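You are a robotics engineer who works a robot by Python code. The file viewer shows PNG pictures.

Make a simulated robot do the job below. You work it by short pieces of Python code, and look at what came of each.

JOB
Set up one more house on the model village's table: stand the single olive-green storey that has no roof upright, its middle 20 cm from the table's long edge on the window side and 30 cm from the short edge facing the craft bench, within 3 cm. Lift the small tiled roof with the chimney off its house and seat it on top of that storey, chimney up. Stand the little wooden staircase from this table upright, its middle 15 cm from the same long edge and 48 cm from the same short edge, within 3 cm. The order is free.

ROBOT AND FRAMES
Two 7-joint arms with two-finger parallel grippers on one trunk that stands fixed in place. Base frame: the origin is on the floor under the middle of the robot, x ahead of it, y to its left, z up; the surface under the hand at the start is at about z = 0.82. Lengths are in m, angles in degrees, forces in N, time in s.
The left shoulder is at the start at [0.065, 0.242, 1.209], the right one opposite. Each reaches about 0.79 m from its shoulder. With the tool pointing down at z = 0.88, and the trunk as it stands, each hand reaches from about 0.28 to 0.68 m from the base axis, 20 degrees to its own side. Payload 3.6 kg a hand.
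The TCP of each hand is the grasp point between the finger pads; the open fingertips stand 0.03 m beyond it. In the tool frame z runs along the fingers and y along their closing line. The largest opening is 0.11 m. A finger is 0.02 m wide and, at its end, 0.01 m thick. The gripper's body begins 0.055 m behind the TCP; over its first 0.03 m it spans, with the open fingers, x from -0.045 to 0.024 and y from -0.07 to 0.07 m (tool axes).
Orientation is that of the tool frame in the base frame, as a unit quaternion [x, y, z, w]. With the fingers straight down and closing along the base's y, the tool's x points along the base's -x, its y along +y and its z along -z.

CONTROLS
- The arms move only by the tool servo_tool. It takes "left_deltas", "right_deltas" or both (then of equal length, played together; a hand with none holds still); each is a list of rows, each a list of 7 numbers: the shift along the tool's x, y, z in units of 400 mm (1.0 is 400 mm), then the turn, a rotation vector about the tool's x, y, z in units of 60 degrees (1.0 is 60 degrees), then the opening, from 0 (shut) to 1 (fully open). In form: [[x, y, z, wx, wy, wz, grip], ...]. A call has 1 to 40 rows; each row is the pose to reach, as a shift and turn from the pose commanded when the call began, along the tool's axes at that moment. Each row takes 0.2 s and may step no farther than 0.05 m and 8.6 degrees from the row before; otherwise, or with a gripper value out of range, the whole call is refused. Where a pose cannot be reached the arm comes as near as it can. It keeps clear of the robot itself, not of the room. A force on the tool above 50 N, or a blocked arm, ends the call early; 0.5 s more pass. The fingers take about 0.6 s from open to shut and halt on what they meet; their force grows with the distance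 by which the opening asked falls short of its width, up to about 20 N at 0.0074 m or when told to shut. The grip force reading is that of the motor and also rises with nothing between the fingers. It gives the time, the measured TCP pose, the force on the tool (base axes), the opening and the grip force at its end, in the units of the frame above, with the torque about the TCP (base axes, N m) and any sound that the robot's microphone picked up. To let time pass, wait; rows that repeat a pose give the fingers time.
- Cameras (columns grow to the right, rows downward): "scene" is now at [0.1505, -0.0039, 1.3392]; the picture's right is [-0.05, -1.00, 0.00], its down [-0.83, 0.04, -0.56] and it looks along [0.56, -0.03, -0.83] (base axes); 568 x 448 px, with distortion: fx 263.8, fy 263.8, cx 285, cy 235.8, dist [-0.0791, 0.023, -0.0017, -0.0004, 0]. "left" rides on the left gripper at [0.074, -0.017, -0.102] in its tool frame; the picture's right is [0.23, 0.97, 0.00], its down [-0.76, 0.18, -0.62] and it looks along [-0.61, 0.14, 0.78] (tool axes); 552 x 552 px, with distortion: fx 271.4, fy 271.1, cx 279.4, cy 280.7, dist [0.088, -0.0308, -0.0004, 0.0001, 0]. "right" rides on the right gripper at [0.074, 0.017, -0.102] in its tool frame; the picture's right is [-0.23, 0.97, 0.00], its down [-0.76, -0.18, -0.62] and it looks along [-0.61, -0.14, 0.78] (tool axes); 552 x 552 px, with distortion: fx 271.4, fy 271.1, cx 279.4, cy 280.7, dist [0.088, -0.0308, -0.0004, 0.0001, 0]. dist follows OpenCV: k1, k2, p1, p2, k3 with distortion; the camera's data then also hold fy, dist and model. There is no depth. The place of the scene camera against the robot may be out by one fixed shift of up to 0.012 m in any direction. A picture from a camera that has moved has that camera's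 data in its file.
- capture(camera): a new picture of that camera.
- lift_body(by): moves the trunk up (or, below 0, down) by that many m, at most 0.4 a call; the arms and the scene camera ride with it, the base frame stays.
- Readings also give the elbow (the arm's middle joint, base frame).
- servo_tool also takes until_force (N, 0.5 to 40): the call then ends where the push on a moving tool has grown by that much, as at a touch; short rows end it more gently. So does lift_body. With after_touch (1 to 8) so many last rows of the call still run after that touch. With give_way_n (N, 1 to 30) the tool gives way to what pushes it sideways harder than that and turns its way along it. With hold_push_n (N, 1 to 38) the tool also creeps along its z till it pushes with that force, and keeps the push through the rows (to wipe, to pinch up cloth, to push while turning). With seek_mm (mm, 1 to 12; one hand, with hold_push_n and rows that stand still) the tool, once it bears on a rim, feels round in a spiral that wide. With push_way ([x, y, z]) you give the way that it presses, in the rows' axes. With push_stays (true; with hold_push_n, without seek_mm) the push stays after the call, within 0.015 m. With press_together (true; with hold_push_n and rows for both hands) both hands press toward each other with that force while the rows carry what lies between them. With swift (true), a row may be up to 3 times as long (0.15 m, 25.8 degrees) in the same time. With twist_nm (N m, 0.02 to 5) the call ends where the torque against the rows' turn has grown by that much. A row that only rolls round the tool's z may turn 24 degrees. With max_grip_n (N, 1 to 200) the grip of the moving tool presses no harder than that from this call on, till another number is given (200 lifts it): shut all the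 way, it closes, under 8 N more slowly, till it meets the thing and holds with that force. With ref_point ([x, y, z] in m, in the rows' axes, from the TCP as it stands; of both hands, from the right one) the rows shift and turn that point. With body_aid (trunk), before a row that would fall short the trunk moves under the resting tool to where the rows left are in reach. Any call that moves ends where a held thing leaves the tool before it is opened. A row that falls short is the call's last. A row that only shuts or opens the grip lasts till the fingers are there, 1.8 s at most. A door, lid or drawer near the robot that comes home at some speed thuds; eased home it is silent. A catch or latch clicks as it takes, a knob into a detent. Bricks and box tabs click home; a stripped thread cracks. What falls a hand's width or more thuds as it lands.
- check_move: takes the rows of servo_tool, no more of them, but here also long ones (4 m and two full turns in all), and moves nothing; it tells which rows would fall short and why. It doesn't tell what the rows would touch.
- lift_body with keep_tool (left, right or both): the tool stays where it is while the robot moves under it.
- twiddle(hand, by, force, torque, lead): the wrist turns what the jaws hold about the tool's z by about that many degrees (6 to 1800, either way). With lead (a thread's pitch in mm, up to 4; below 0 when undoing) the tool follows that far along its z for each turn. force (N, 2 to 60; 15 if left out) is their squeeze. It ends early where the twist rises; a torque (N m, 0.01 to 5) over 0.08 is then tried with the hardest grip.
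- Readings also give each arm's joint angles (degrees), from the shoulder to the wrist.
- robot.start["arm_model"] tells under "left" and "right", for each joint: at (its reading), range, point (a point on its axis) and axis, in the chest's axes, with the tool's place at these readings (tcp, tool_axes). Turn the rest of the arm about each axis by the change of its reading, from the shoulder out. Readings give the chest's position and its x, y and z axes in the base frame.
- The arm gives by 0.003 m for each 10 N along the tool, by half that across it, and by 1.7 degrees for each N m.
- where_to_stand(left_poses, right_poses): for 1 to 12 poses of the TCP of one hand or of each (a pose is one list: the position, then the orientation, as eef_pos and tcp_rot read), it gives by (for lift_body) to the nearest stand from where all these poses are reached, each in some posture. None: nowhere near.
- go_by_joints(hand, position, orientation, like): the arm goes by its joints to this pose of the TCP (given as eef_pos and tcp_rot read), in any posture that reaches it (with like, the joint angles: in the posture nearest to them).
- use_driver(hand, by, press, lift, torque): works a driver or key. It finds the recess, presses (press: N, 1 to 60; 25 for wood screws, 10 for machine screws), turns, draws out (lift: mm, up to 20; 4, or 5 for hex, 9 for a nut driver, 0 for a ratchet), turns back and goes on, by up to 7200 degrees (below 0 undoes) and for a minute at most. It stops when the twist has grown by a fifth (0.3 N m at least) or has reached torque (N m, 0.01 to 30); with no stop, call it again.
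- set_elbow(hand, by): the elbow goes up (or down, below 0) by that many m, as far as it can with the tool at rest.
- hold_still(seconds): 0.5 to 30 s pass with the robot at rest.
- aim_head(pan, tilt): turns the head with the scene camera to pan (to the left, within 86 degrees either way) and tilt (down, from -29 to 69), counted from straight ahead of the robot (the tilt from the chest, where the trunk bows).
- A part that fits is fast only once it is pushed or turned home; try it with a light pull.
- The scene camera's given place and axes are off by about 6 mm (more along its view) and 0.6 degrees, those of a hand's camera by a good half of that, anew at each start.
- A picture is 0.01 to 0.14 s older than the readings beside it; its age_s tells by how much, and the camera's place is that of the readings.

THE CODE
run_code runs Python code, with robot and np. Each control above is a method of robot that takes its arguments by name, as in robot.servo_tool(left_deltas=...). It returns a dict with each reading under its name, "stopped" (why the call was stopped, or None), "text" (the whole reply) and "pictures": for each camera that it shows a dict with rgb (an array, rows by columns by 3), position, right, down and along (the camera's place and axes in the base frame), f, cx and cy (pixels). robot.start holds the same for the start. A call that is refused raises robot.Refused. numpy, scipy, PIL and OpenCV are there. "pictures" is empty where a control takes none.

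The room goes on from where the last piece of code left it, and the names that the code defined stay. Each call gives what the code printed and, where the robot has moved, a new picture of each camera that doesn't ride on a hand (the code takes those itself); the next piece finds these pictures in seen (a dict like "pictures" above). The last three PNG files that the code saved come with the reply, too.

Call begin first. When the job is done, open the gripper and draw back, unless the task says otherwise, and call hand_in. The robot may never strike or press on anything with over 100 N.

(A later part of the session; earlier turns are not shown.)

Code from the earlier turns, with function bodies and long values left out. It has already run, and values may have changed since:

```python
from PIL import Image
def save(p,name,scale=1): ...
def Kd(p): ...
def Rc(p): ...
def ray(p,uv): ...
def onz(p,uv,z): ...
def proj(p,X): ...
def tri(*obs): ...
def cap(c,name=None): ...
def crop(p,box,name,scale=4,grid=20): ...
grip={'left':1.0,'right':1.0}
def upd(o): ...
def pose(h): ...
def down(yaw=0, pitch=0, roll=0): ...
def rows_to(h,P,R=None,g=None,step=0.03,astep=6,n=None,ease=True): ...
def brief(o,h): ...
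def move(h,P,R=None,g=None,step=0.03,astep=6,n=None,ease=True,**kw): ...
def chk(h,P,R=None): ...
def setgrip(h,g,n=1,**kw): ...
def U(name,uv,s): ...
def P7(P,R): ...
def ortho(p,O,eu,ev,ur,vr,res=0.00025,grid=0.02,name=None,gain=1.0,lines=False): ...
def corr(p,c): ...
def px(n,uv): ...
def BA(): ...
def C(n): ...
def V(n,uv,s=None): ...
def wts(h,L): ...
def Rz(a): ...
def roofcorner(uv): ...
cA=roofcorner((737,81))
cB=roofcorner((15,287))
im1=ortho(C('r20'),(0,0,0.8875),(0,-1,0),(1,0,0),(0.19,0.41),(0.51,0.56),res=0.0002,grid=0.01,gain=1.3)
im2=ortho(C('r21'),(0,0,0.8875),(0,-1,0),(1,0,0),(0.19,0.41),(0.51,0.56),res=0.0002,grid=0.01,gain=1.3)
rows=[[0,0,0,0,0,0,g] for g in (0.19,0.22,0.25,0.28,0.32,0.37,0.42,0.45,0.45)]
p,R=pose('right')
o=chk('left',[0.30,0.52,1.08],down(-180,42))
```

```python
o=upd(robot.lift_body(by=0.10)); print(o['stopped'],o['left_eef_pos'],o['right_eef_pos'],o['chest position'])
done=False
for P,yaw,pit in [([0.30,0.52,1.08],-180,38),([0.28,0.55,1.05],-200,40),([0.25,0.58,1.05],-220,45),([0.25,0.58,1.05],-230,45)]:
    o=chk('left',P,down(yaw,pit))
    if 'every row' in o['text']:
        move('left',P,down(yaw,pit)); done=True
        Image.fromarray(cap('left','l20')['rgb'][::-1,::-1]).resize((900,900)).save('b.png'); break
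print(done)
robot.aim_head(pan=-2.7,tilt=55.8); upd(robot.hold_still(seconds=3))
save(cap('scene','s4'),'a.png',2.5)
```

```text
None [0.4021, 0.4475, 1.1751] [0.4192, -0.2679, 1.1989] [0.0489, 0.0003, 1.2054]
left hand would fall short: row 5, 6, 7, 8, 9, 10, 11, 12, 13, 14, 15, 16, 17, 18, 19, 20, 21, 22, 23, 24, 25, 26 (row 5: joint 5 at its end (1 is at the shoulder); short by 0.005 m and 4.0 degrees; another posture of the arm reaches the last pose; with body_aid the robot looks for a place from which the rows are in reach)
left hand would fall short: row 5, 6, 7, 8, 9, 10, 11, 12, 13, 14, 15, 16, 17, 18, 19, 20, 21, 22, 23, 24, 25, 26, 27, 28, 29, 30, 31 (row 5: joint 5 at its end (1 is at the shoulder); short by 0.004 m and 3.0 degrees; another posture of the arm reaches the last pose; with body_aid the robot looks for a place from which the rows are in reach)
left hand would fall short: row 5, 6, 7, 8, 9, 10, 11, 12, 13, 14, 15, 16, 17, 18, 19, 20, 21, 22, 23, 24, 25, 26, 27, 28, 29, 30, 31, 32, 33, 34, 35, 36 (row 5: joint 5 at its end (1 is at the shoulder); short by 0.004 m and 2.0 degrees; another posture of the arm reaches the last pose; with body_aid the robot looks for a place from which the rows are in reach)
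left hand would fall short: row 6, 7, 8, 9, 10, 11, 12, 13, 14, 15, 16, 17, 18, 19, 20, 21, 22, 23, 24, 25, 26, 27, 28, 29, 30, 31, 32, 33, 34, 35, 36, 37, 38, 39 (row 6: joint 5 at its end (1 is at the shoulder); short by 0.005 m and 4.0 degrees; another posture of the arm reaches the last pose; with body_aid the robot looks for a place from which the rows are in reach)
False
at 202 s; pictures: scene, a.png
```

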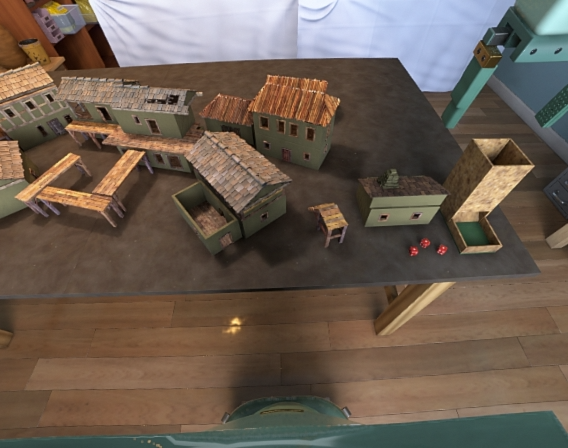

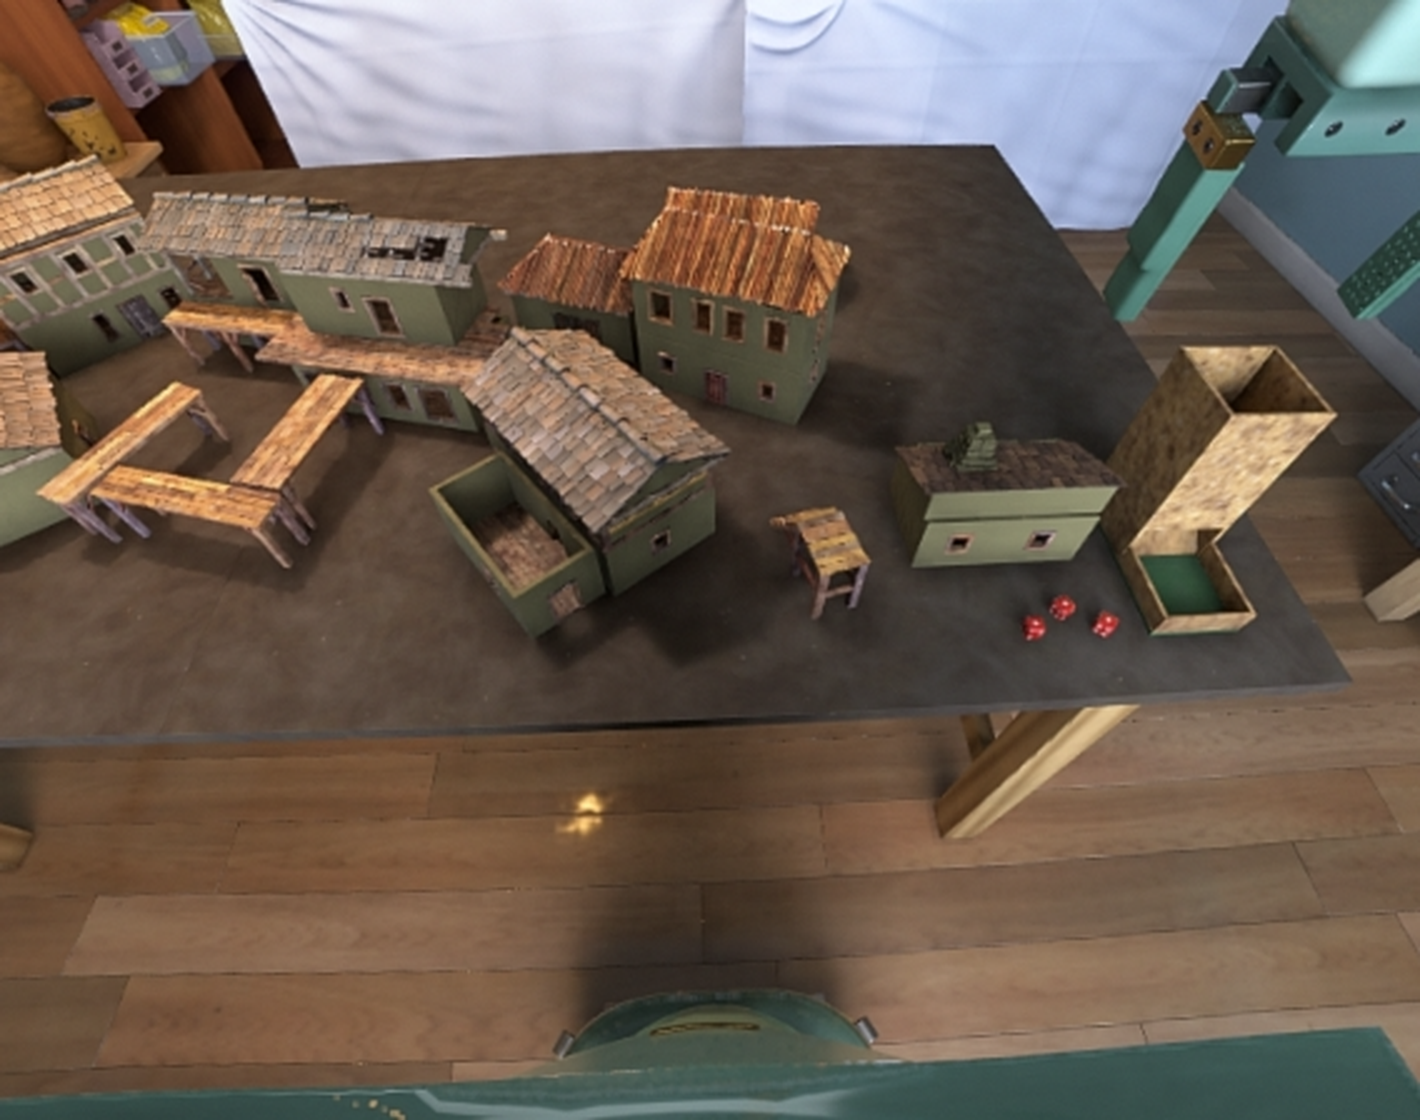

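Request:
hand_in()

```text
Handed in.
```

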